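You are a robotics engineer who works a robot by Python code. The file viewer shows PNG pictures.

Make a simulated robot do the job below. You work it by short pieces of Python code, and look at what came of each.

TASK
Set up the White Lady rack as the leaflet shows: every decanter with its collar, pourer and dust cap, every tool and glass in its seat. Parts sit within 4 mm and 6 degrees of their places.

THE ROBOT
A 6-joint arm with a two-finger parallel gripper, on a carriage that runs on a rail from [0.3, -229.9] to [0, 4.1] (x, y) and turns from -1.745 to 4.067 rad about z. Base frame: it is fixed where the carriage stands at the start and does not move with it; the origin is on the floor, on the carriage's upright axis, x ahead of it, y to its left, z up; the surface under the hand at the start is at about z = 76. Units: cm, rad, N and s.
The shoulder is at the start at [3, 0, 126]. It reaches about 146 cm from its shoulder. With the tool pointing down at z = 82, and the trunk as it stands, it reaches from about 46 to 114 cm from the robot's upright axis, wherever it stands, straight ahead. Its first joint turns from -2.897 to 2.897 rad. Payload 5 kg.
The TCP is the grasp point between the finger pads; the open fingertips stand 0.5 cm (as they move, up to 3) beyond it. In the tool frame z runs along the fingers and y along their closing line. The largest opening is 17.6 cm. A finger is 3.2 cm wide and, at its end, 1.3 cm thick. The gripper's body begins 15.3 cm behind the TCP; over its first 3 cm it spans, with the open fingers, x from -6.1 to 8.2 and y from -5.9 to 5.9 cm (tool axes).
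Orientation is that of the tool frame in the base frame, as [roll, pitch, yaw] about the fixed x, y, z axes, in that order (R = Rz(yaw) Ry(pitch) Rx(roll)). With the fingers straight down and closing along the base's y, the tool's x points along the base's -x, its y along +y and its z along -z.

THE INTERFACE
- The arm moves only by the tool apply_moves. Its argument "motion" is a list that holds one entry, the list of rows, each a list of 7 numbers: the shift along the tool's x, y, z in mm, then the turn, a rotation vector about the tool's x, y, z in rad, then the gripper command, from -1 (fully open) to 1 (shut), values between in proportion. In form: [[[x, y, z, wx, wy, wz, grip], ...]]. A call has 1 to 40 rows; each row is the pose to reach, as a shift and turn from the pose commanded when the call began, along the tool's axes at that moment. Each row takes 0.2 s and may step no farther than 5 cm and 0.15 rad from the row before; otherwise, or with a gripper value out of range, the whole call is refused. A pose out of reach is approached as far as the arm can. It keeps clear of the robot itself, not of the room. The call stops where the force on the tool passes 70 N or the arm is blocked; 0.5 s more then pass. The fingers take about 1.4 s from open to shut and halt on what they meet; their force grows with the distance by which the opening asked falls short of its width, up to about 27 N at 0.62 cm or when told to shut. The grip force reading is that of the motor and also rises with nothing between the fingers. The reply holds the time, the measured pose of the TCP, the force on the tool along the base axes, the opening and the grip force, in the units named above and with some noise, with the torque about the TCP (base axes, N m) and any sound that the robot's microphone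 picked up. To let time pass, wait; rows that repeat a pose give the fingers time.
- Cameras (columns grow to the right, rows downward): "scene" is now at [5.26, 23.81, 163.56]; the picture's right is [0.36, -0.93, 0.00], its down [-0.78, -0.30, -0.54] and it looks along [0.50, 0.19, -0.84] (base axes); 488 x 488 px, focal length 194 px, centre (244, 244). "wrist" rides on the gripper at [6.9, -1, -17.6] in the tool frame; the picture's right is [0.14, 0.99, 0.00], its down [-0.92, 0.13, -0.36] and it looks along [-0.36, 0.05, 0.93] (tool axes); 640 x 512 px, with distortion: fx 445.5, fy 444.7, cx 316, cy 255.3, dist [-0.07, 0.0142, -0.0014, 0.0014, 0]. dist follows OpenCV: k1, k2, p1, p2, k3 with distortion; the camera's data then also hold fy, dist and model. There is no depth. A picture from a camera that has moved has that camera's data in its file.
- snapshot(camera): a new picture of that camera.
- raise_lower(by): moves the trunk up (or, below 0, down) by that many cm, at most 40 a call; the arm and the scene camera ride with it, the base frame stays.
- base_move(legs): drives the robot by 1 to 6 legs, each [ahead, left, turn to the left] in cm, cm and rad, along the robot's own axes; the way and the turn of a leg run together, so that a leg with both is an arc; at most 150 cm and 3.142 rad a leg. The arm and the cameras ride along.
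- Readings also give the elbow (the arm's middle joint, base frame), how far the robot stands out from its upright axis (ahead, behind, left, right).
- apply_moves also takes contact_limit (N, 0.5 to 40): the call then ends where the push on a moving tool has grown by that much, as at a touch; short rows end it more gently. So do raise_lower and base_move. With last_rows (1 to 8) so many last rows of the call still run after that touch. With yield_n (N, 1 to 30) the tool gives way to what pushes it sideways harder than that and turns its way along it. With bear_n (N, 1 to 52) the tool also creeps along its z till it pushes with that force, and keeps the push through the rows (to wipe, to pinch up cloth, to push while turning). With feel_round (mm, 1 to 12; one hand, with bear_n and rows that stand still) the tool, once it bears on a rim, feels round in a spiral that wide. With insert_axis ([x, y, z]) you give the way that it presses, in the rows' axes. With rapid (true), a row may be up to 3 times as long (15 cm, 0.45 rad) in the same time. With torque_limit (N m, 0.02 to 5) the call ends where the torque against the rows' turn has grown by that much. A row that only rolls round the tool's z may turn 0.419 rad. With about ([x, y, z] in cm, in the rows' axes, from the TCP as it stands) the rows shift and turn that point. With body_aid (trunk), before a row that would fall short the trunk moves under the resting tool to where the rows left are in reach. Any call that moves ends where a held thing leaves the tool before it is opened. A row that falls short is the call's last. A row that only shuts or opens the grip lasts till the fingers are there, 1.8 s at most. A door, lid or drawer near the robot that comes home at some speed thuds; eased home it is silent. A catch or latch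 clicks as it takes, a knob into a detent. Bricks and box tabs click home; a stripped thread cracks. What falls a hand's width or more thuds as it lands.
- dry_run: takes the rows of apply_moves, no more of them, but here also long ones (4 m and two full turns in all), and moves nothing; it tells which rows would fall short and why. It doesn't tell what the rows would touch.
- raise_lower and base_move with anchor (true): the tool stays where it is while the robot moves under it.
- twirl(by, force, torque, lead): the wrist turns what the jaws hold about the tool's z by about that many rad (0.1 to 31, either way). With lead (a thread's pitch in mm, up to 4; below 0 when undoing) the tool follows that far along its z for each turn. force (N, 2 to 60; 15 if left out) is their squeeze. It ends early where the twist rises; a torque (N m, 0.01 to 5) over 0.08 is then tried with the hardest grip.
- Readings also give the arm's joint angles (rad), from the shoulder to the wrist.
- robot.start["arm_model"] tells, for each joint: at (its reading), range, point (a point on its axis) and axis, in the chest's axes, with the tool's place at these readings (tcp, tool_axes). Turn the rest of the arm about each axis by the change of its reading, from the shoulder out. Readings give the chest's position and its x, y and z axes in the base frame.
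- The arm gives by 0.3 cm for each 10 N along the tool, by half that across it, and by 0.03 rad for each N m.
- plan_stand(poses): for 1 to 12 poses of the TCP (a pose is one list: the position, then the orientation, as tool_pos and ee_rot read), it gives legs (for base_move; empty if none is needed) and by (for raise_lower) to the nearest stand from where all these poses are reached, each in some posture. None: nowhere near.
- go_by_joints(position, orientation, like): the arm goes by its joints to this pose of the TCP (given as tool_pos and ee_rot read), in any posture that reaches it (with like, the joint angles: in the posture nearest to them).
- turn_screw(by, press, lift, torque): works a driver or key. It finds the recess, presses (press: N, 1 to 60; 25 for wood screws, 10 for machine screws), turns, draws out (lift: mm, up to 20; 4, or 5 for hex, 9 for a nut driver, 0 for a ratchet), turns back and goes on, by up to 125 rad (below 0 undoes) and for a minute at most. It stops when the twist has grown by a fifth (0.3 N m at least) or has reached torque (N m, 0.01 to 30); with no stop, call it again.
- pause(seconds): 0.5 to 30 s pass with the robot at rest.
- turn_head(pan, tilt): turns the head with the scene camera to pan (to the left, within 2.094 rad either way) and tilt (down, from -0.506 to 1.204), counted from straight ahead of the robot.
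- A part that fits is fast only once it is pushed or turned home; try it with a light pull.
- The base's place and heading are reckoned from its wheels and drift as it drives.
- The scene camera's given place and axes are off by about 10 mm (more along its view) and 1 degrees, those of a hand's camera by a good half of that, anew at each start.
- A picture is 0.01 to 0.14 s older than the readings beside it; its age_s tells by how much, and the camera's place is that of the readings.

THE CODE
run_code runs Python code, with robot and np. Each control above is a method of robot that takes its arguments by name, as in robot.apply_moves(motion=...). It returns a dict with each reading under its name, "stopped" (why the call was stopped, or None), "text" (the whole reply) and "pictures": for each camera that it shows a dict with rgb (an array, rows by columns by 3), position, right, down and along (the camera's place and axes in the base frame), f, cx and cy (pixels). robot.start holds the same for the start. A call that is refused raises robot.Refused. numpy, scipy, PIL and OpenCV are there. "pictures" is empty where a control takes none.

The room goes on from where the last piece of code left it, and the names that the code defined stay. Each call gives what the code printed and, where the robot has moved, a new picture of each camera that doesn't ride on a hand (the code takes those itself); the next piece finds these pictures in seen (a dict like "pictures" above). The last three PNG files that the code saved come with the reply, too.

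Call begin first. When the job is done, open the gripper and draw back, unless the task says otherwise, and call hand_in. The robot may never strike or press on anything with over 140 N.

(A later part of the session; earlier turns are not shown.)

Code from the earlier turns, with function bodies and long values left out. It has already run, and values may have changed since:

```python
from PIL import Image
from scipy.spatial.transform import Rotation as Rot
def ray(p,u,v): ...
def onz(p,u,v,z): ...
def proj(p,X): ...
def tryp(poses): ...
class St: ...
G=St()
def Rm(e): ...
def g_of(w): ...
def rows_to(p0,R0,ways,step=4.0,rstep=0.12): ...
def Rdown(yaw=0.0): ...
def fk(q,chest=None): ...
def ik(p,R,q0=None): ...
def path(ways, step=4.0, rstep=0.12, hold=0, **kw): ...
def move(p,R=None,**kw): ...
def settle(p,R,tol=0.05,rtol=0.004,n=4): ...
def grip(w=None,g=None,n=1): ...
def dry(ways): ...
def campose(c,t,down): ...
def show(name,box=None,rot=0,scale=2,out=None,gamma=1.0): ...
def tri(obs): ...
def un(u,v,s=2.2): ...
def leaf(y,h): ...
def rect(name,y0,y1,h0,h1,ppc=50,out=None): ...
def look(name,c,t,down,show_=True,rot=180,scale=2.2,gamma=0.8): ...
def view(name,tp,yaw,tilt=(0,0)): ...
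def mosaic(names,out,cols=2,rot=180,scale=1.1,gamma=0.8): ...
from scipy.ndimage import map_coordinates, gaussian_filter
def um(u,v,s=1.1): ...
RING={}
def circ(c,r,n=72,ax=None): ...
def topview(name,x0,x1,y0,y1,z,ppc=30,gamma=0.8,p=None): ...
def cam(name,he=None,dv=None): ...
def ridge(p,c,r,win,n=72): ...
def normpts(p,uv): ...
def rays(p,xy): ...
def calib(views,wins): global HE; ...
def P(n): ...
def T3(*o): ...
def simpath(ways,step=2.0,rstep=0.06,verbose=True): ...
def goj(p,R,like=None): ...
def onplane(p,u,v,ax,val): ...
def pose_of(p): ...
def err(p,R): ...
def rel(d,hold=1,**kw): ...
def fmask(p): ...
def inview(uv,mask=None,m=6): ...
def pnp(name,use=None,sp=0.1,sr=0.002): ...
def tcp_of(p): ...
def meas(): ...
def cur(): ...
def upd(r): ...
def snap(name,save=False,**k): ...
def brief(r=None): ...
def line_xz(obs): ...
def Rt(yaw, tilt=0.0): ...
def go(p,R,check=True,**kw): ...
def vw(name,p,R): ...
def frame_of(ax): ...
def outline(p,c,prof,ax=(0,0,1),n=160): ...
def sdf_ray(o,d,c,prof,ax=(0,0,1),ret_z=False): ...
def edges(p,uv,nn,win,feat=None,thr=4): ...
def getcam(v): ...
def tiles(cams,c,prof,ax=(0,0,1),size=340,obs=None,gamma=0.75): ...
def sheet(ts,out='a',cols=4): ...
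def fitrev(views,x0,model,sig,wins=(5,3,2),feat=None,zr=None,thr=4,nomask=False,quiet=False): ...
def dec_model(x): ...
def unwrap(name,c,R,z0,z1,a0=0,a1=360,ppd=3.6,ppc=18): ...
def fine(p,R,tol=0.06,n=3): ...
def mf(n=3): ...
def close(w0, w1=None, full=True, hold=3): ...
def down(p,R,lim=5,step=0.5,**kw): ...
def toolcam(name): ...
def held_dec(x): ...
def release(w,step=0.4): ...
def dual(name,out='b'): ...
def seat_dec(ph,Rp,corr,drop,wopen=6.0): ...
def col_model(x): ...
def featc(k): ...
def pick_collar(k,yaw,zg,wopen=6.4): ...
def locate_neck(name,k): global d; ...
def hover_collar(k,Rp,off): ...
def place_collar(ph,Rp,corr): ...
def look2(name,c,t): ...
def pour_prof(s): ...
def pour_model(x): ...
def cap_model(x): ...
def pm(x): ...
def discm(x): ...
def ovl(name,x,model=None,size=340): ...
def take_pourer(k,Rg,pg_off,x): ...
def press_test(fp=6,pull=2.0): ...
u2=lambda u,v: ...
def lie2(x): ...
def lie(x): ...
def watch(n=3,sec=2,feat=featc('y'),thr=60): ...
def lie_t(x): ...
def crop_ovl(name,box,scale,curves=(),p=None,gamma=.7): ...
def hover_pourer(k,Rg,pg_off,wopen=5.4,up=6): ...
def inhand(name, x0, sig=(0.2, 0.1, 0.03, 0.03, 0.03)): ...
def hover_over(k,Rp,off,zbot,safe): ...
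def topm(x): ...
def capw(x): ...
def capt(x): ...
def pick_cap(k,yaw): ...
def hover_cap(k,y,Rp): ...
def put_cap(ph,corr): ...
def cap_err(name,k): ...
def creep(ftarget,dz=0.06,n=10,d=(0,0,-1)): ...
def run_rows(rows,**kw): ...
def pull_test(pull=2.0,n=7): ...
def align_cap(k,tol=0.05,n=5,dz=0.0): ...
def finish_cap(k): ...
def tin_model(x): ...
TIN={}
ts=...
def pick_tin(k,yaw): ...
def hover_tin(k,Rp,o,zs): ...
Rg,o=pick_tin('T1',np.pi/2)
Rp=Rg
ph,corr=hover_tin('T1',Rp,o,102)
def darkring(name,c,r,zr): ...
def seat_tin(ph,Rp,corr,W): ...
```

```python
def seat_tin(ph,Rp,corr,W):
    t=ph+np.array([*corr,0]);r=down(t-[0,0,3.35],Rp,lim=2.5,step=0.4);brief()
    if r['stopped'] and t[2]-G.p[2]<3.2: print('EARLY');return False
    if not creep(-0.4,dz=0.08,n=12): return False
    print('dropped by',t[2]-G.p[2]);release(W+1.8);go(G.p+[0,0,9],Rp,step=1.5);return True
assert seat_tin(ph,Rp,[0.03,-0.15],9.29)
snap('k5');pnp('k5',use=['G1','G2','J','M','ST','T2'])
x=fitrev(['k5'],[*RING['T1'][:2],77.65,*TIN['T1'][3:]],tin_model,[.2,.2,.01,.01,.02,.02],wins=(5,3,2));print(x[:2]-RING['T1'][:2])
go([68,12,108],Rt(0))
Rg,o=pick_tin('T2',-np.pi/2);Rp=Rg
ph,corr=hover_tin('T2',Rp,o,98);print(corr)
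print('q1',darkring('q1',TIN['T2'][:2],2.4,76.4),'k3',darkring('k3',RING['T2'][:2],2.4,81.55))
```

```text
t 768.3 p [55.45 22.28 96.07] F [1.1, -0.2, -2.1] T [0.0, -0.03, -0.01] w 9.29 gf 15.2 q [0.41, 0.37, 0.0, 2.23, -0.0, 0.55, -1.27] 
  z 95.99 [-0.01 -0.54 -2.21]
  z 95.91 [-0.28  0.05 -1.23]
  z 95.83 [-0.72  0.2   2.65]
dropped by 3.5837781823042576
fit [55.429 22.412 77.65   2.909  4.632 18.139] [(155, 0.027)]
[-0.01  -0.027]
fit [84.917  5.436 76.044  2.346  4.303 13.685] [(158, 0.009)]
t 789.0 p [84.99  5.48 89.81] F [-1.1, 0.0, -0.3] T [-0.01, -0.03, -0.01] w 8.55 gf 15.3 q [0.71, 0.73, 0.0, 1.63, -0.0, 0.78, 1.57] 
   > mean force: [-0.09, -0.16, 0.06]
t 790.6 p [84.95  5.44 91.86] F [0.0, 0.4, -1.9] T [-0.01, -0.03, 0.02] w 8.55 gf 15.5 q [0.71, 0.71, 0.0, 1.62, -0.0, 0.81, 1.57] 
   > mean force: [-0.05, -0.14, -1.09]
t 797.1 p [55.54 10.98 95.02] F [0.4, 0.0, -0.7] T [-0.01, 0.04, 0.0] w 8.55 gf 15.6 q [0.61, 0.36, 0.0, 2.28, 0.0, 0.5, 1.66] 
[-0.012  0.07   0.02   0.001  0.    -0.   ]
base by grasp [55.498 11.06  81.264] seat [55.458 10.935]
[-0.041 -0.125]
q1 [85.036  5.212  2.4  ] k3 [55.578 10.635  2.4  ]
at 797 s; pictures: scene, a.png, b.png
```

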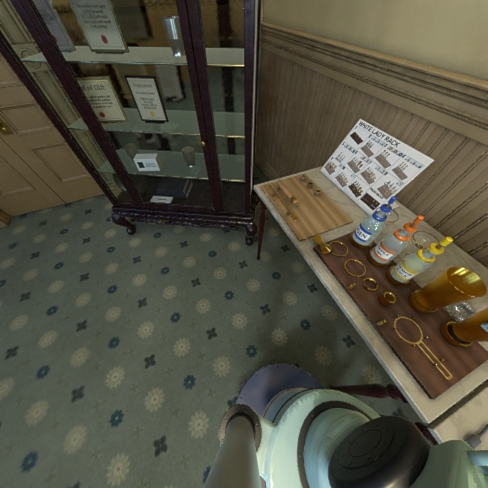

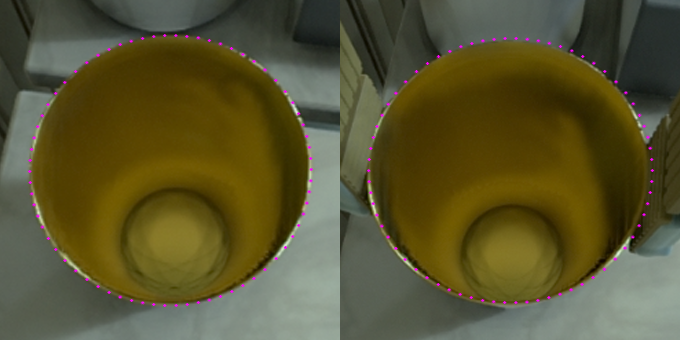

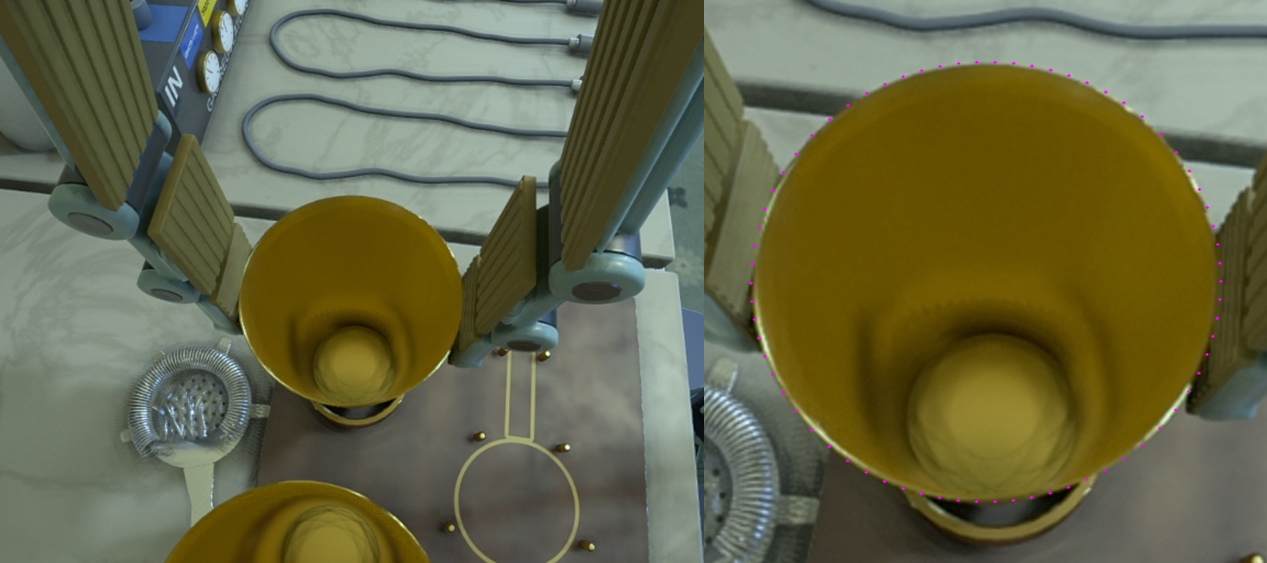

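```python
assert seat_tin(ph,Rp,[-0.02,-0.04],8.55)
snap('k5');pnp('k5',use=['G1','G2','J','M','ST'])
x=fitrev(['k5'],[*RING['T2'][:2],77.65,*TIN['T2'][3:]],tin_model,[.2,.2,.01,.01,.02,.02],wins=(5,3,2));print(x[:2]-RING['T2'][:2]);dual('k5')
go([48,14,111],Rt(-1.0));go([40,45,111],Rt(0));grip(w=12)
vw('j1',[38,58,90],Rt(0,0))
vw('j2',[38,52,88],Rt(1.57,0.3))
go([38,60,96],Rt(0.5,0.1))
vw('j3',[38,62,88],Rt(-1.57,0.3))
mosaic(['j1','j2','j3'],'a')
```

```text
t 799.4 p [55.45 10.94 91.62] F [1.0, 1.0, -0.9] T [0.02, -0.01, -0.03] w 8.55 gf 15.3 q [0.61, 0.41, 0.0, 2.31, 0.0, 0.42, 1.67] 
  z 91.54 [-0.12  0.12 -1.79]
  z 91.46 [-0.01  0.16 -1.14]
  z 91.38 [-0.05  0.26  0.28]
dropped by 3.5920294234128676
fit [55.469 10.946 77.65   2.346  4.291 13.683] [(135, 0.015)]
[0.011 0.011]
j1 [37.96 58.16 89.95] [-0.26  0.52  0.    2.11 -0.01  0.51  0.98]
j2 [38.19 52.01 87.99] [-0.08  0.48  0.    2.39  1.31  0.22 -2.06]
j3 [38.01 61.94 87.97] [-0.36  0.68  0.    1.85 -0.18  0.88  2.78]
at 823 s; pictures: scene, b.png, a.png
```

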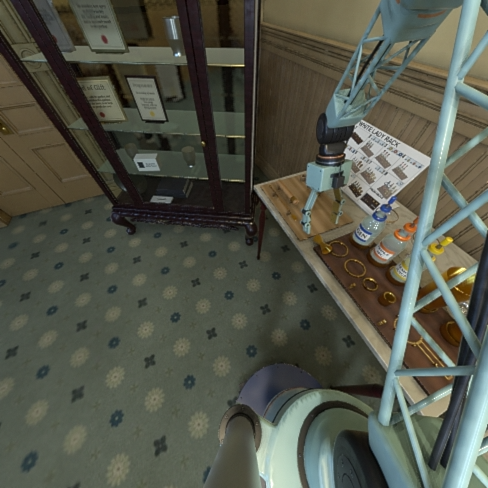

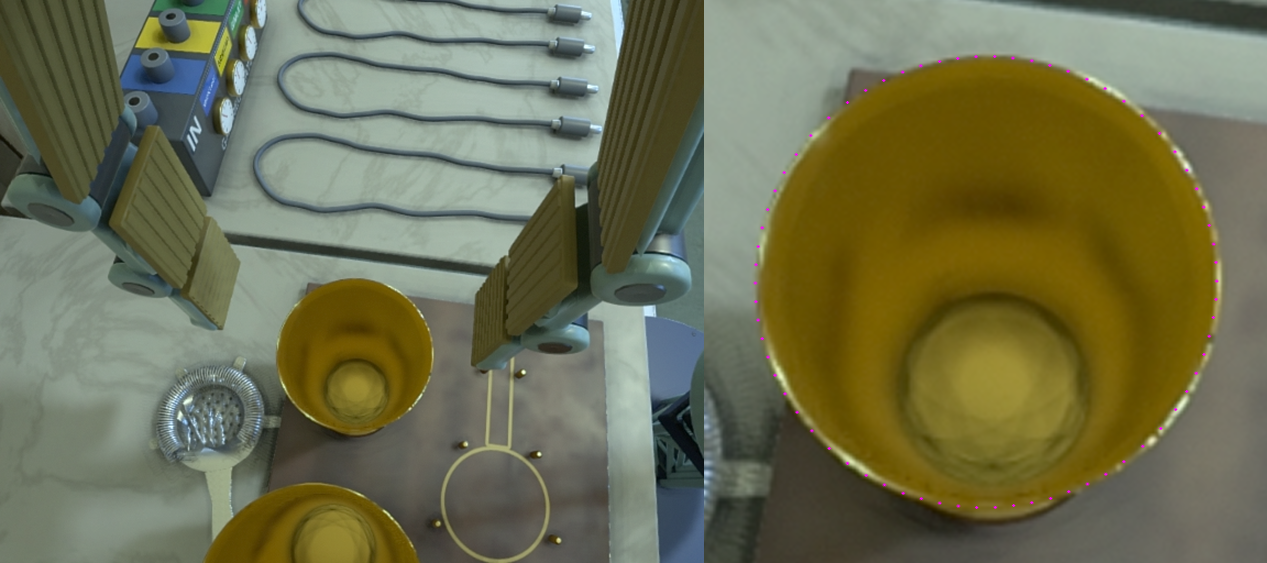

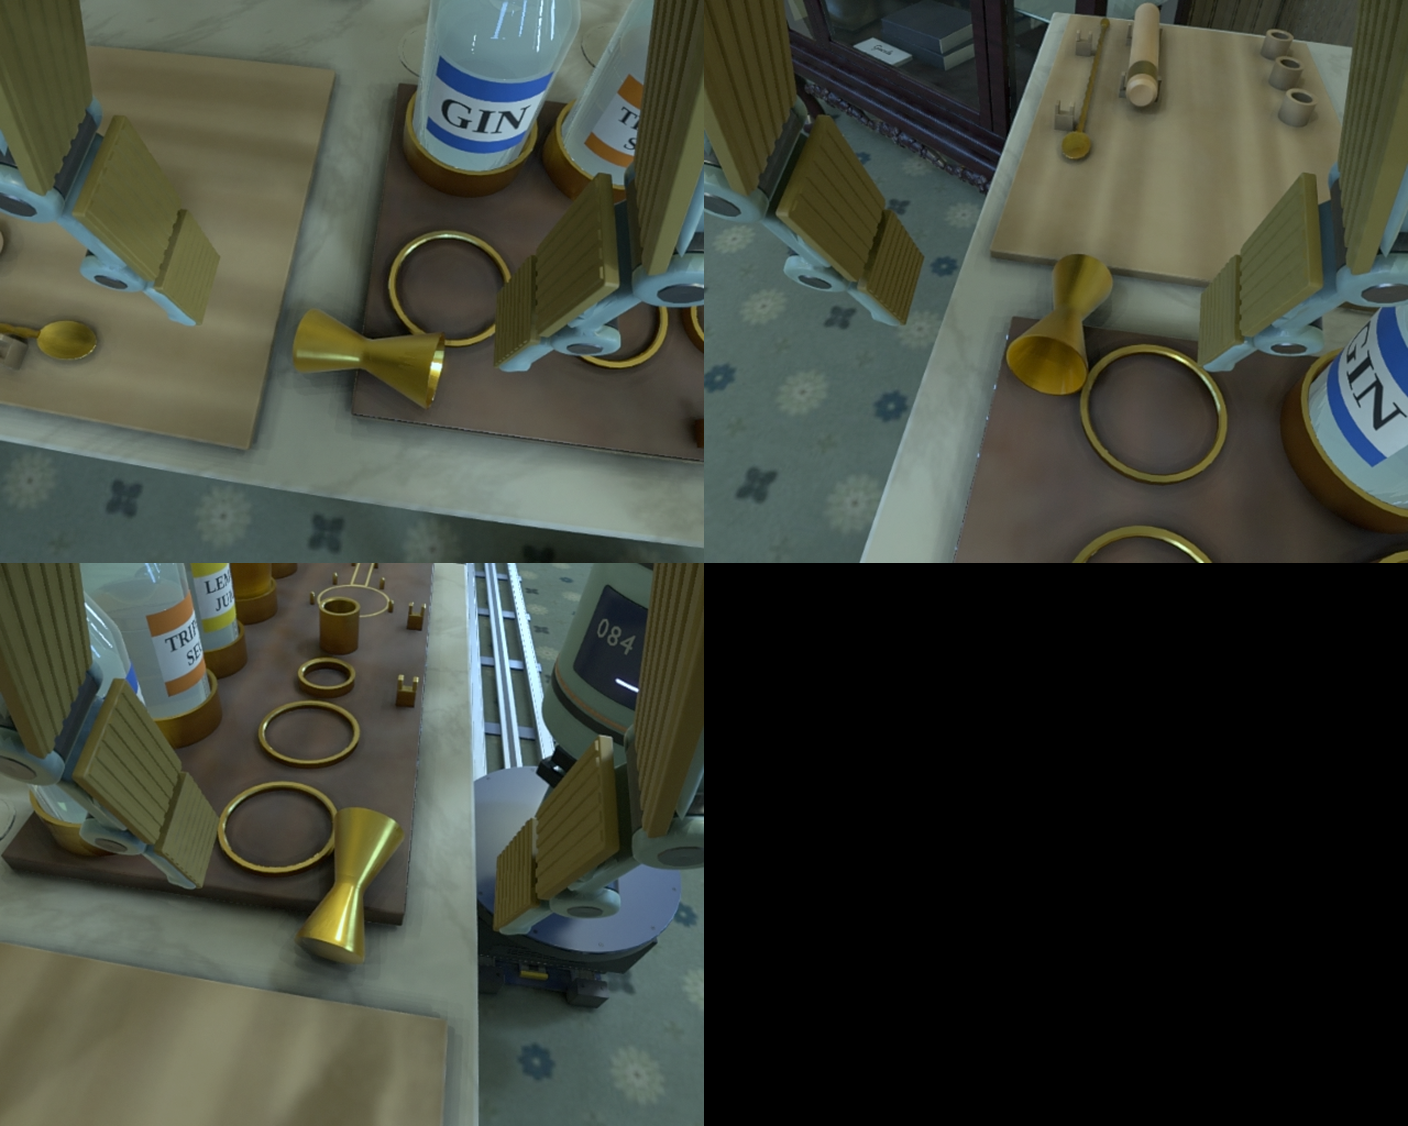

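```python
def axv(a,e): return np.array([np.cos(a)*np.cos(e),np.sin(a)*np.cos(e),np.sin(e)])
def jig_model(x): # waist xyz, az, el (axis toward the open end), Lb, rb, Lt, rt, rw
    return np.array(x[:3]),[(-x[5],x[6]),(0,x[9]),(x[7],x[8])],axv(x[3],x[4])
w=tri([(P('j1'),*um(362,353)),(P('j3'),*um(347,886))]);a=tri([(P('j1'),*um(303,341)),(P('j3'),*um(329,945))]);b_=tri([(P('j1'),*um(437,371)),(P('j2'),*um(1047,366))]);print(w,a,b_)
v=b_[0]-a[0]
JG=fitrev(['j1','j2','j3','c5'],[*w[0],np.arctan2(v[1],v[0]),np.arcsin(v[2]/np.linalg.norm(v)),4,2,4.3,2.1,0.8],jig_model,[.3,.3,.3,.1,.1,.4,.2,.4,.2,.2],wins=(6,4,2,2),feat=featc('y'));ts=tiles(*G.fit[:4])
def cr(n,box,s): return np.array(show(n,box=box,rot=180,scale=s,gamma=.7,out='c'))
ts+=[cr('l2',(24,313,58,347),10),cr('l2',(537,90,571,124),10),cr('l1',(408,72,442,106),10),cr('l1',(157,207,191,241),10)]
sheet(ts,'a');show('j3',box=(310,135,410,235),rot=180,scale=7,gamma=.7,out='b')
```

```text
(array([38.438, 57.664, 79.444]), [0.138, 0.138]) (array([38.814, 61.244, 78.951]), [0.17, 0.17]) (array([37.813, 53.377, 79.836]), [0.047, 0.047])
fit [38.45  57.473 78.943 -1.723  0.209  3.779  1.992  4.224  2.189  0.808] [(148, 0.045), (147, 0.019), (137, 0.011), (160, 0.027)]
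at 823 s; pictures: c.png, a.png, b.png
```

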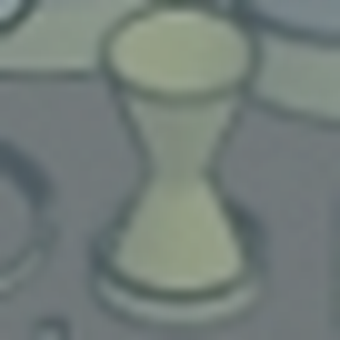

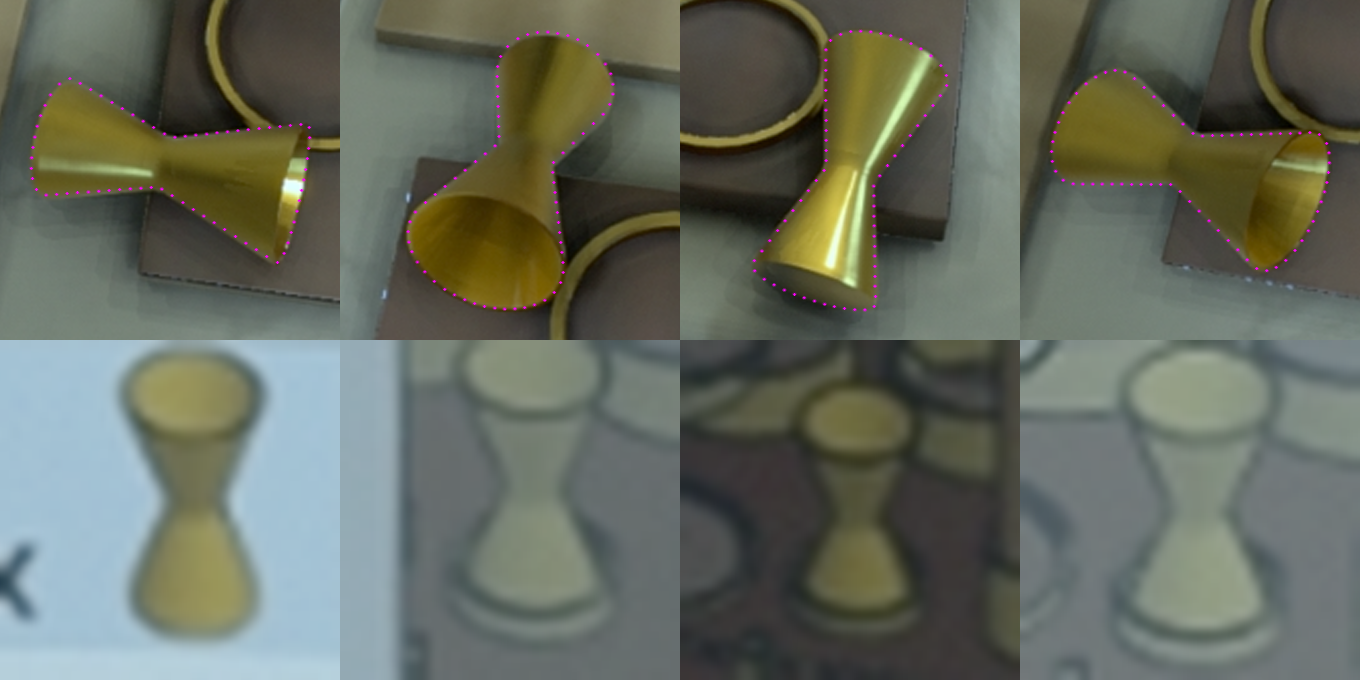

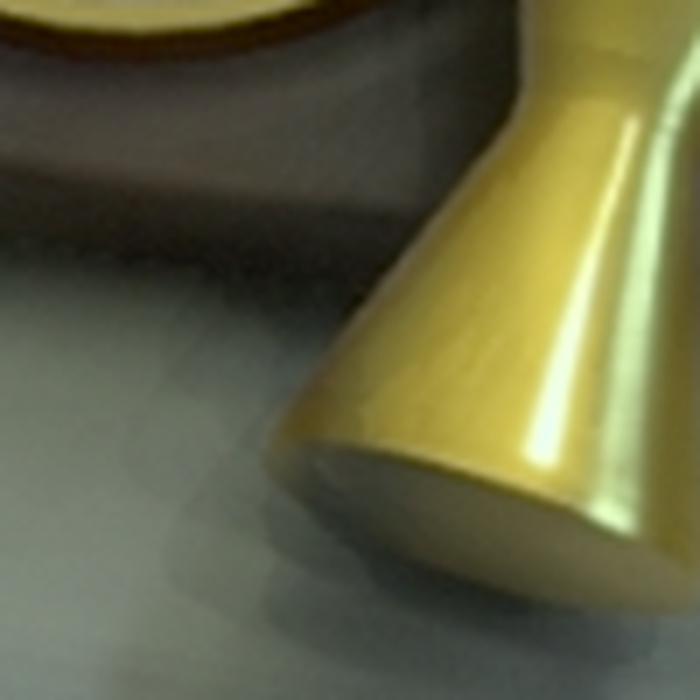

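```python
JS=JG[5:].copy()
def jigp(x): return jig_model(np.r_[x[:5],JS])
Rg=Rt(JG[3]+np.pi,-JG[4]);print(Rg[:,0],axv(*JG[3:5]))
go([38,60,96],Rt(0,0));grip(w=3.7);pg=JG[:3]-2.15*Rg[:,2]
go(pg-9*Rg[:,2],Rg);go(pg-3.5*Rg[:,2],Rg,step=1.5);fine(pg-3.5*Rg[:,2],Rg);snap('j4');brief()
pnp('j4',use=['G1','G2'],sp=0.05,sr=0.001);tv,Rv=tcp_of(P('j4'));print(tv-G.p)
x=fitrev(['j4'],JG[:5],jigp,[.2,.2,.03,.05,.01],wins=(4,2,2),feat=featc('y'));dual('j4')
```

```text
[-0.148 -0.967  0.207] [-0.148 -0.967  0.207]
t 832.4 p [38.57 58.65 84.47] F [0.0, -0.1, 0.1] T [0.0, -0.01, 0.01] w 3.62 gf 0.1 q [-0.3, 0.67, 0.0, 1.97, -0.13, 0.69, -0.3] 
[0.022 0.084 0.005]
fit [38.512 57.523 78.944 -1.719  0.212] [(134, 0.014)]
at 832 s; pictures: scene, b.png
```

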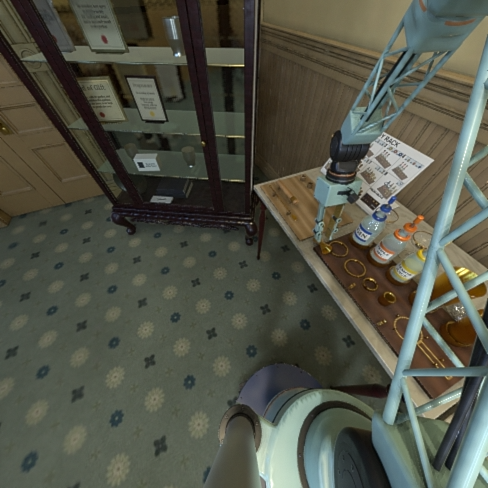

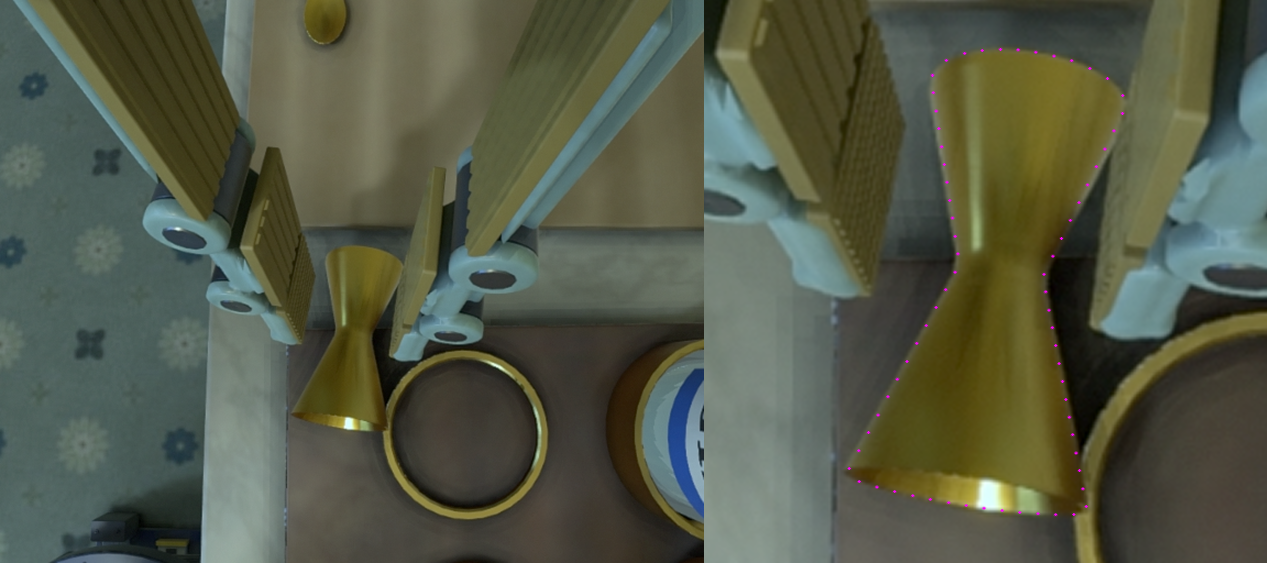

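```python
pg=x[:3]-2.1*Rg[:,2]-(tv-G.p)*0.7
r=down(pg,Rg,lim=2.5,step=0.3);brief()
if r['stopped']: print('short by',np.linalg.norm(G.p-pg));rel([0,0,0.1])
assert np.linalg.norm(G.p-pg)<0.35
run_rows([[0,0,0,0,0,0,g_of(w)] for w in[3.2,2.85,2.85,2.2,2.2,2.2,2.2,2.2]]);brief()
snap('j5')
def jig_t(x): return np.array(x[:3]),[(-JS[0],JS[1]),(0,JS[4]),(JS[2],JS[3])],axv(x[3],x[4])
yj=fitrev([toolcam('j5')],[0,0,2.1,0,0],jig_t,[.2,.1,.1,.03,.03],wins=(4,2,2),feat=featc('y'),nomask=True)
go(G.p+[0,0,1.5],Rg,step=0.4,hold=3);brief();snap('j6')
yj=fitrev([toolcam('j6')],[0,0,2.1,0,0],jig_t,[.2,.1,.1,.03,.03],wins=(4,2,2),feat=featc('y'),nomask=True);dual('j6')
```

```text
t 835.3 p [38.53 57.99 80.92] F [-0.7, 0.1, -0.3] T [-0.01, -0.01, 0.01] w 3.62 gf 0.1 q [-0.3, 0.71, 0.0, 2.0, -0.15, 0.63, -0.29] 
t 837.5 p [38.53 57.99 80.92] F [-0.6, -0.3, -0.4] T [-0.03, 0.04, -0.02] w 2.72 gf 17.3 q [-0.3, 0.71, 0.0, 2.0, -0.15, 0.63, -0.29] 
   > mean force: [-0.08, 0.06, -0.15]
fit [ 0.077  0.007  2.095 -0.    -0.014] [(138, 0.012)]
t 839.0 p [38.56 57.99 82.46] F [-0.3, -0.9, -0.3] T [-0.04, -0.01, 0.0] w 2.72 gf 17.0 q [-0.3, 0.69, 0.0, 1.99, -0.14, 0.65, -0.29] 
   > mean force: [-0.05, 0.2, -0.67]
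fit [ 0.08   0.007  2.1   -0.001 -0.012] [(135, 0.012)]
at 839 s; pictures: scene, b.png
```

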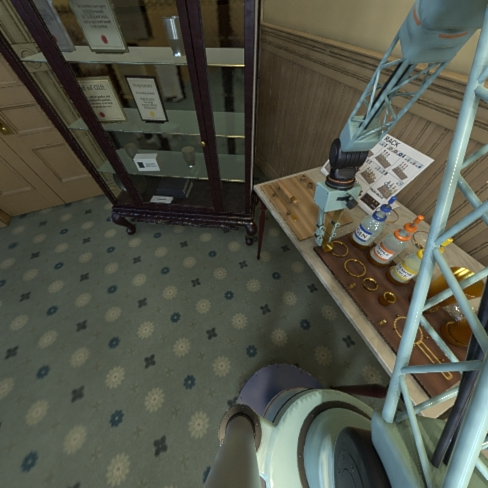

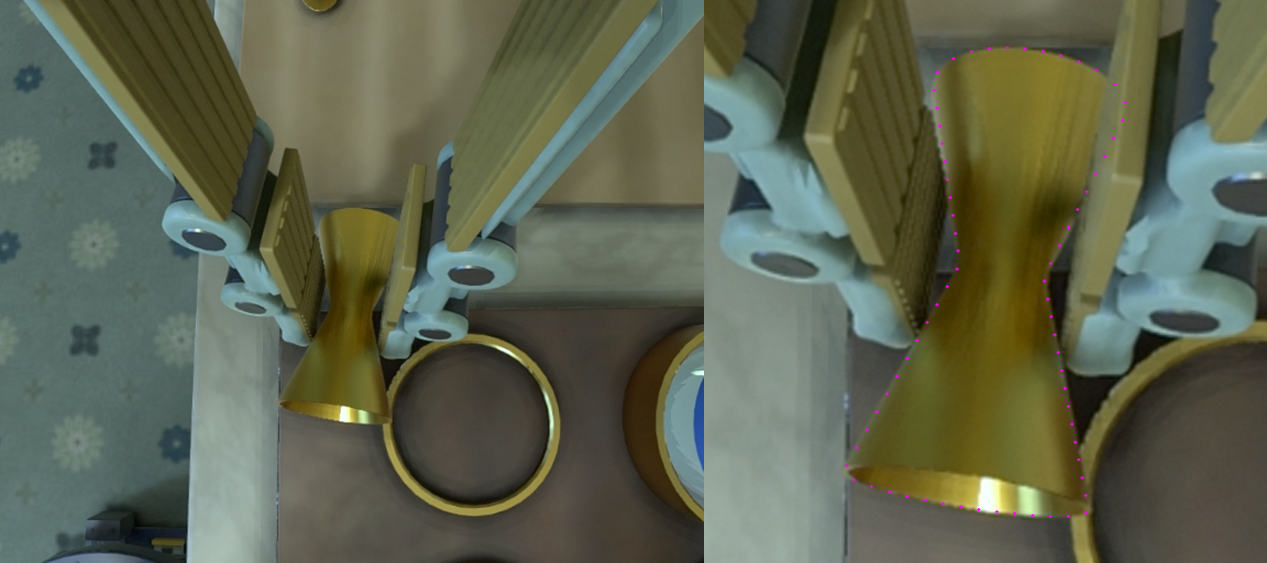

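```python
Rl=Rt(np.pi/2,-0.012)
go([39,60,85],Rg,step=1);go([45,73,84],Rl,step=1.5,rstep=0.06)
go([45,73,82],Rl,step=0.8)
r=down([45,73,81.0],Rl,lim=2,step=0.15);brief()
creep(0.3,dz=0.06,n=6)
release(3.5);snap('j7');upd(robot.pause(seconds=1.5));snap('j8')
for n in['j7','j8']: fitrev([toolcam(n)],[0,0,2.1,0,0],jig_t,[.2,.3,.1,.03,.03],wins=(4,2,2),feat=featc('y'),nomask=True)
dual('j8')
```

```text
t 845.6 p [45.05 72.98 81.24] F [0.1, -0.4, -0.3] T [0.03, 0.0, -0.01] w 2.72 gf 16.6 q [-0.3, 0.79, 0.0, 1.74, -0.01, 0.61, -0.56] STOP stopped in row 7: the force on the tool changed by as much as was asked; the commanded pose now lies on the row's line, as far along as the tool got
   > stopped in row 7: the force on the tool changed by as much as was asked; the commanded pose now lies on the row's line, as far along as the tool got
  z 81.18 [ 0.    0.36 -0.1 ]
  z 81.12 [-0.08  0.21  2.27]
fit [ 0.048 -0.046  2.043 -0.002 -0.019] [(158, 0.015)]
fit [ 0.052 -0.044  2.045 -0.002 -0.02 ] [(160, 0.015)]
at 850 s; pictures: scene, b.png
```

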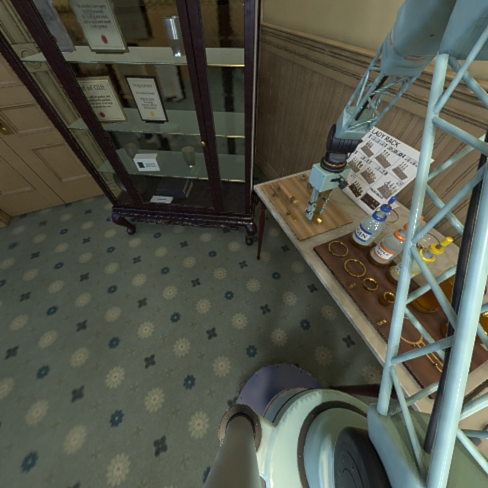

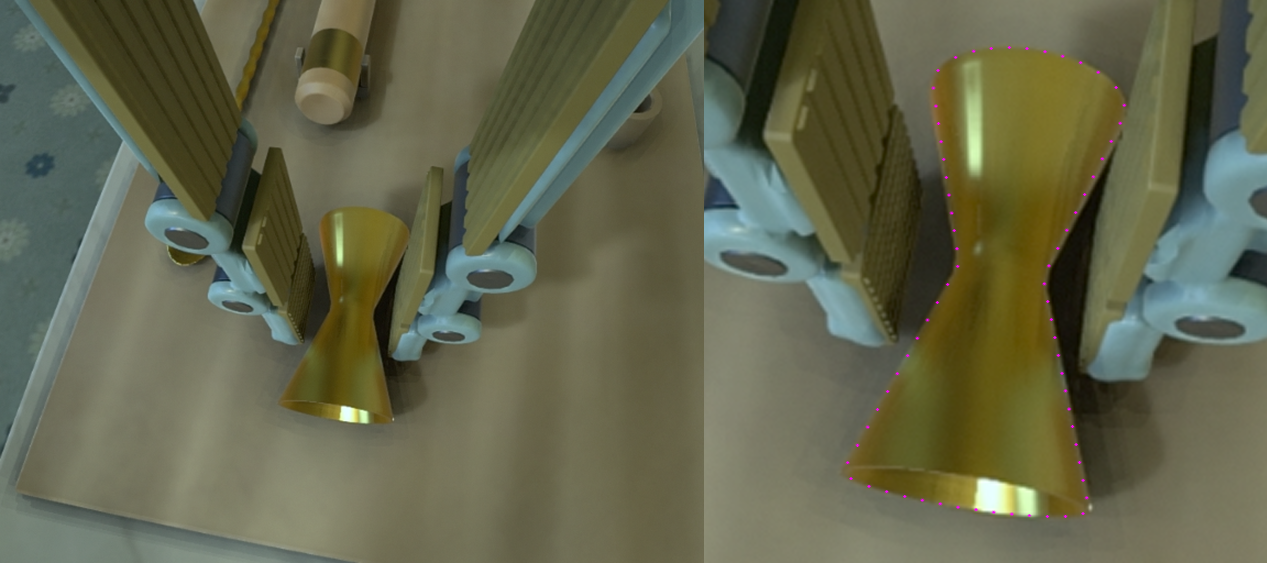

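```python
wj=G.p+G.Ra@np.array([0.06,-0.045,2.045]);print(wj)
Rg=Rt(np.pi/2,0.42);pg=wj-1.67*Rg[:,2];RJ=Rt(2.0,-(np.pi/2-0.444));J=RING['J']
pj=np.array([J[0],J[1],81.4])-1.67*RJ[:,2]
e,j,Q=simpath([(pg,Rg),(pg+[0,0,8],Rg),([42,58,90],Rt(1.8,-0.3)),([42,48,90],RJ),(pj+[0,0,5],RJ),(pj,RJ)]);print(Q.min(0),Q.max(0),fk(Q[-1])[2])
release(4.8)
go(G.p+[0,0,0.6],Rl);go(pg+[0,0,0.6],Rg,rstep=0.06);fine(pg+[0,0,0.6],Rg);snap('j9')
x=fitrev(['j9'],[*wj,-np.pi/2,0.024],jigp,[.2,.2,.03,.03,.005],wins=(4,2,2),feat=featc('y'));dual('j9')
pg=x[:3]-1.67*Rg[:,2]
r=down(pg,Rg,lim=2.5,step=0.2);brief()
if r['stopped']: rel([0,0,0.12])
run_rows([[0,0,0,0,0,0,g_of(w)] for w in[4.3,3.8,3.4,3.05,3.05,2.4,2.4,2.4,2.4,2.4]]);brief()
go(G.p+[0,0,1.5],Rg,step=0.4,hold=3);brief();snap('j10')
yj=fitrev([toolcam('j10')],[0,0,1.67,0,-0.444],jig_t,[.2,.1,.1,.03,.05],wins=(4,2,2),feat=featc('y'),nomask=True);dual('j10','a')
```

```text
[45.088 72.886 79.073]
err 0.00 maxjump 0.33 min|q6| 0.25 end [-0.407  0.94   0.     2.099 -0.851  1.194 -0.086]
[-0.491  0.6    0.     1.745 -0.851  0.248 -2.076] [-0.182  0.94   0.     2.115  1.444  1.409 -0.086] [array([ 2.329,  5.791, 90.25 ]), array([  2.329,   5.791, 108.05 ]), array([  9.259,  19.923, 119.542]), array([ 26.578,  55.27 , 142.746]), array([ 29.232,  60.688, 128.236]), array([30.687, 63.646, 96.421]), array([33.317, 57.898, 93.415])]
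fit [45.069 72.971 79.088 -1.564  0.024] [(159, 0.029)]
t 855.7 p [45.05 72.28 80.6 ] F [0.5, 0.3, -1.0] T [0.0, 0.02, -0.02] w 4.78 gf 0.1 q [-0.18, 0.74, 0.0, 2.04, 1.46, 0.26, -2.09] 
t 858.4 p [45.05 72.28 80.6 ] F [-0.8, 0.1, 0.5] T [-0.03, -0.03, -0.02] w 2.94 gf 16.4 q [-0.18, 0.74, 0.0, 2.04, 1.47, 0.26, -2.1] 
   > mean force: [0.08, 0.17, -0.06]
t 859.9 p [45.1  72.28 82.1 ] F [-0.1, 0.6, -0.2] T [-0.04, 0.01, 0.02] w 2.94 gf 15.8 q [-0.18, 0.71, 0.0, 2.04, 1.38, 0.26, -2.01] 
   > mean force: [-0.25, -0.2, -0.51]
fit [ 0.109 -0.006  1.577 -0.011 -0.449] [(147, 0.017)]
at 860 s; pictures: scene, b.png, a.png
```

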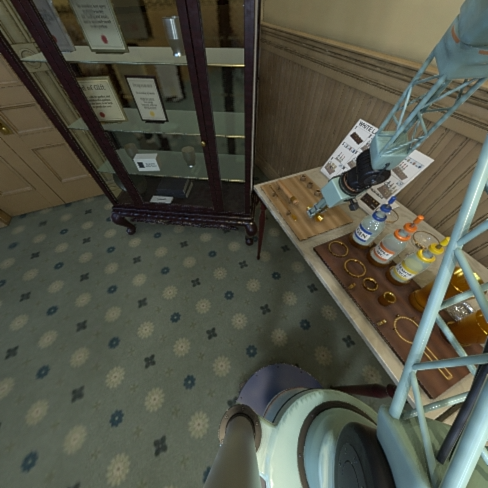

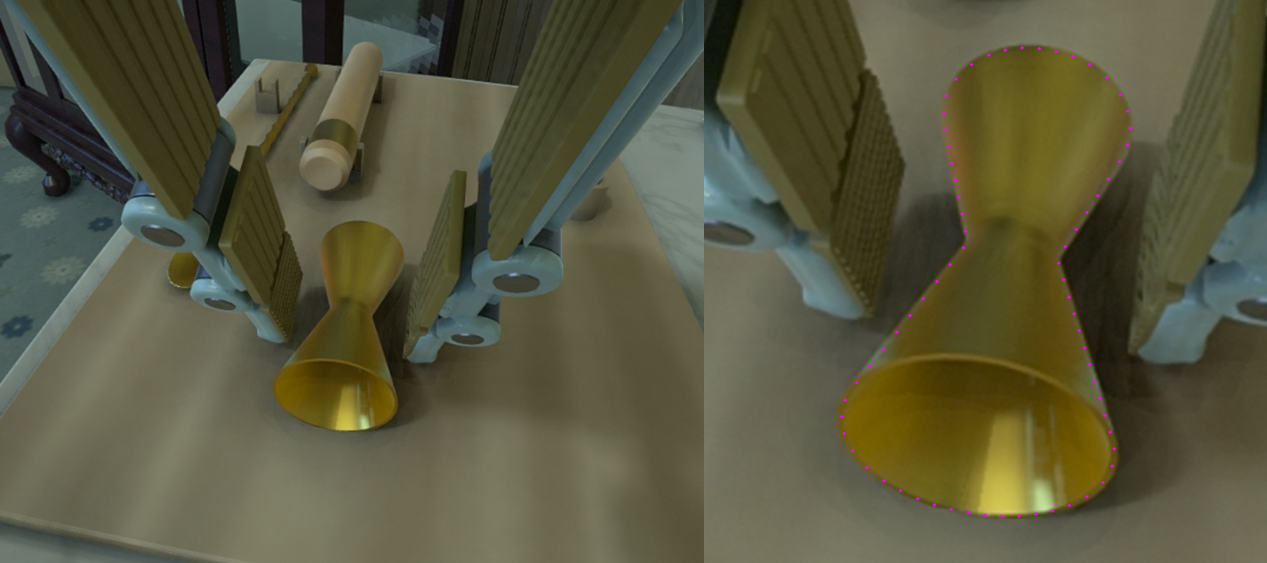

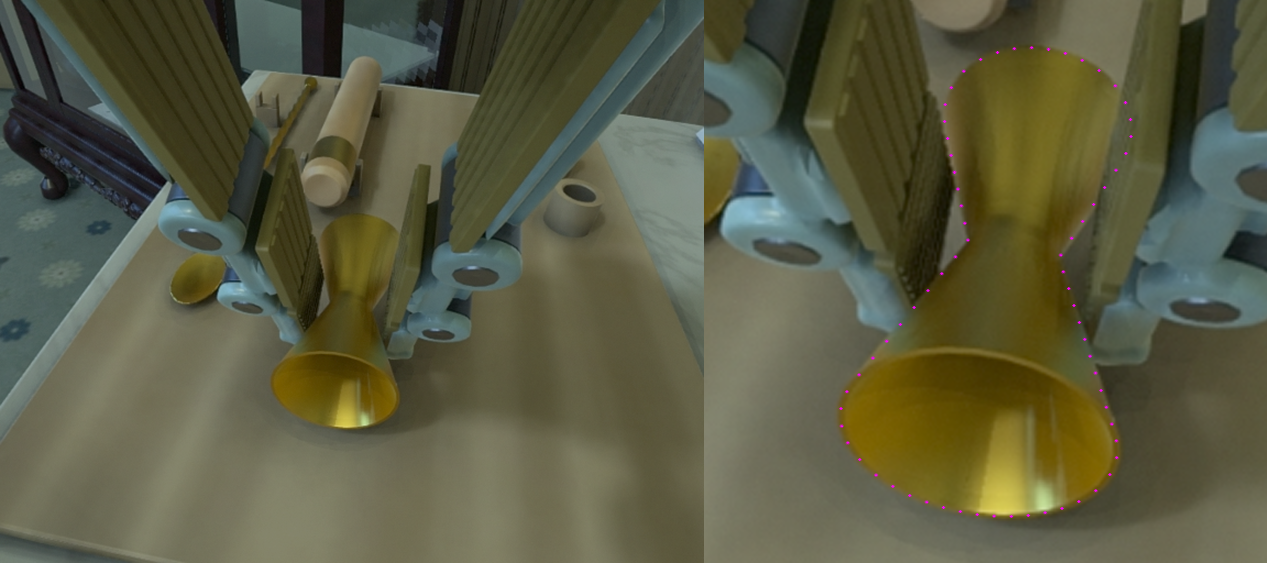

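```python
go(G.p+[0,0,6],Rg,step=1);go([43,68,89],Rt(1.7,0.0),step=1.2,rstep=0.05)
go([42,58,89],Rt(1.8,-0.4),step=1.5,rstep=0.07)
RJ=Rt(2.0,-(np.pi/2-0.447));go([41,46,88],RJ,step=1.5,rstep=0.07)
snap('j11');yj=fitrev([toolcam('j11')],[0.08,0,1.63,0,-0.447],jig_t,[.2,.1,.05,.03,.05],wins=(4,2,2),feat=featc('y'),nomask=True)
ax_t=axv(*yj[3:5]);ob=yj[:3]-JS[0]*ax_t
def upright(R,ax_t):
    a=R@ax_t;v=np.cross(a,[0,0,1]);return Rot.from_rotvec(v*np.arcsin(np.linalg.norm(v))/(np.linalg.norm(v)+1e-12)).as_matrix()@R
RJ=upright(RJ,ax_t)
ph=np.array([J[0],J[1],79.4])-RJ@ob
go(ph+[0,0,4],RJ,step=1.5);go(ph,RJ,step=1);fine(ph,RJ);snap('j12');brief()
print(pnp('j12',use=['G2','J','M','ST']));tv,Rv=tcp_of(P('j12'));print('base',tv+Rv@ob,'axis',Rv@ax_t,'seat',J)
p=P('j12');cv=[circ(J[:3],2.13,50),circ(J[:3],2.53,50),circ(tv+Rv@ob,2.0,50)]
Image.fromarray(np.hstack([(255*(p['rgb']/255.)**.7).astype(np.uint8),crop_ovl('j12',(230,220,400,390.7),3,cv)[::-1,::-1][:512]])).save('a.png')
```

```text
fit [ 0.123 -0.028  1.607 -0.015 -0.43 ] [(127, 0.017)]
t 872.0 p [43.18 36.26 83.75] F [-0.4, -0.4, 0.0] T [0.03, 0.02, -0.02] w 2.89 gf 15.6 q [-0.41, 0.92, 0.0, 2.1, -0.86, 1.22, -0.08] 
[ 0.006  0.041  0.06  -0.001 -0.001  0.   ]
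base [43.879 34.933 79.484] axis [-0.003 -0.     1.   ] seat [43.826 34.929 78.647  2.335]
at 872 s; pictures: scene, a.png
```

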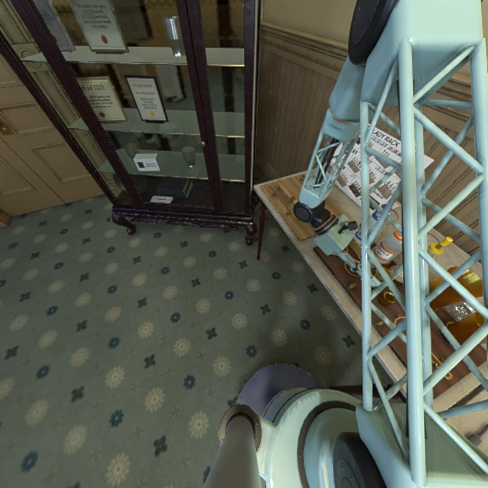

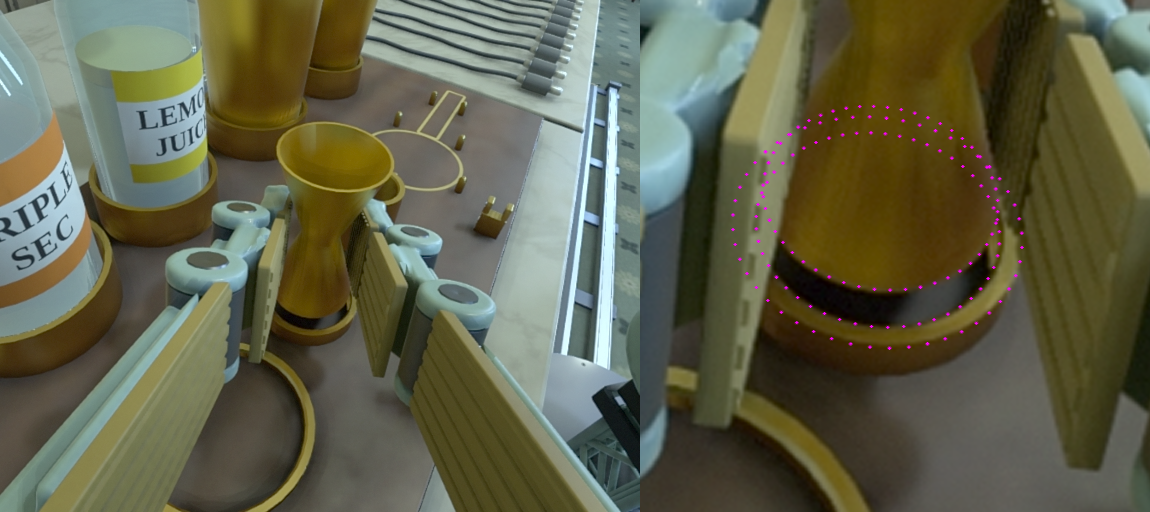

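```python
z0=G.p[2];r=down(G.p+[-0.05,0,-2.3],RJ,lim=2,step=0.2);brief();print('went',z0-G.p[2],'expected 1.85')
if z0-G.p[2]>1.6:
    creep(0.0,dz=0.05,n=6);release(5.6);snap('j13')
    go(G.p-RJ[:,2]*7,RJ,step=1);snap('j14')
    pnp('j14',use=['G2','G1','M','ST'])
    x=fitrev(['j14'],[J[0],J[1],77.6+JS[0],0,0],lambda x:(np.array(x[:3]),[(-2.6,1.62),(0,JS[4]),(JS[2],JS[3])],(x[3],x[4],1)),[.2,.2,.1,.02,.02],wins=(4,2,2),zr=(-2,5));print(x[:2]-J[:2])
    show('j14',rot=0,scale=1.6,gamma=.8,out='a')
```

```text
t 874.7 p [43.21 36.2  82.11] F [1.3, 1.0, 0.6] T [-0.03, 0.03, -0.03] w 2.89 gf 15.5 q [-0.41, 0.95, 0.0, 2.1, -0.86, 1.2, -0.06] STOP stopped in row 11: the force on the tool changed by as much as was asked; the commanded pose now lies on the row's line, as far along as the tool got
   > stopped in row 11: the force on the tool changed by as much as was asked; the commanded pose now lies on the row's line, as far along as the tool got
went 1.6378538471309412 expected 1.85
  z 82.06 [0.49 0.25 0.6 ]
fit [43.846 34.979 81.456 -0.007  0.007] [(118, 0.031)]
[0.02 0.05]
at 880 s; pictures: scene, a.png
```

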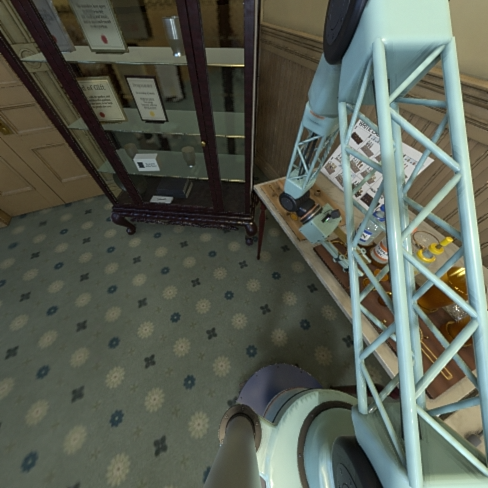

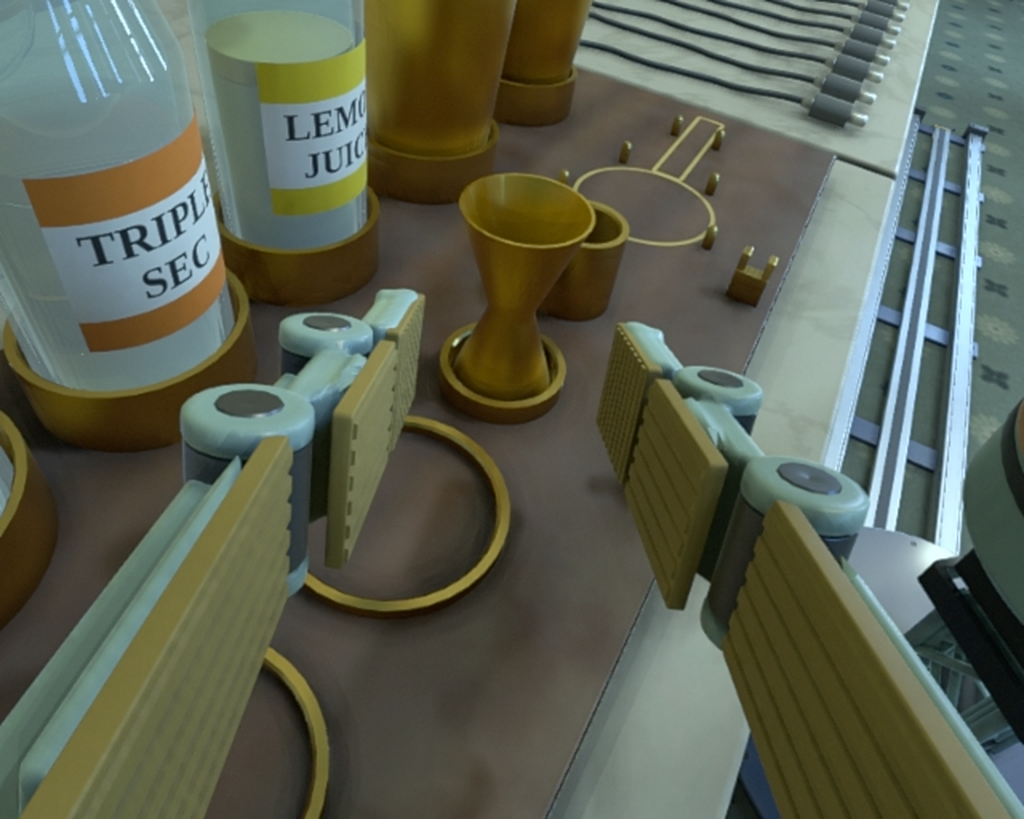

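```python
go(G.p+[-1,6,8],RJ,step=2);go([40,68,97],Rt(1.7,-0.2));grip(g=-1)
vw('u1',[42,92,92],Rt(1.57,0.05))
vw('u2',[42,92,92],Rt(0,0.1))
vw('u3',[39,88,90],Rt(0.2,0.5))
def mud_model(x): # centre xyz, az, el (toward band), L, r
    L=x[5]/2;return np.array(x[:3]),[(-L,x[6]-0.4),(-L+0.6,x[6]),(L-0.5,x[6]),(L,x[6]-0.4)],axv(x[3],x[4])
a=tri([(P('m1'),*un(268,712)),(P('m3'),*un(415,762))]);b_=tri([(P('m1'),*un(755,790)),(P('m2'),*un(325,747)),(P('m3'),*un(1098,866))]);print(a,b_)
MU=fitrev(['u1','u2','u3','m3'],[*(a[0]+b_[0])/2,-np.pi/2,0,np.linalg.norm(a[0]-b_[0]),1.4],mud_model,[.3,.3,.5,.05,.05,.5,.2],wins=(6,4,2,2),thr=3);sheet(tiles(*G.fit[:4],size=500),'a',2)
show('u3',rot=180,scale=2.2,gamma=.8,out='b')
```

```text
u1 [42.07 91.89 91.94] [-0.42  0.85  0.    1.31  0.03  0.94 -0.46]
u2 [42.   92.02 92.1 ] [-0.46  0.85  0.    1.31 -0.12  0.94  1.24]
u3 [38.92 87.93 89.95] [-0.6   0.76  0.    1.69 -0.83  0.62  1.77]
(array([ 42.171, 102.064,  79.859]), [0.122, 0.122]) (array([42.16 , 82.818, 79.679]), [0.129, 0.061, 0.089])
fit [42.247 92.458 79.293 -1.584 -0.    19.188  1.462] [(158, 0.011), (152, 0.053), (155, 0.01), (153, 0.038)]
at 892 s; pictures: scene, a.png, b.png
```

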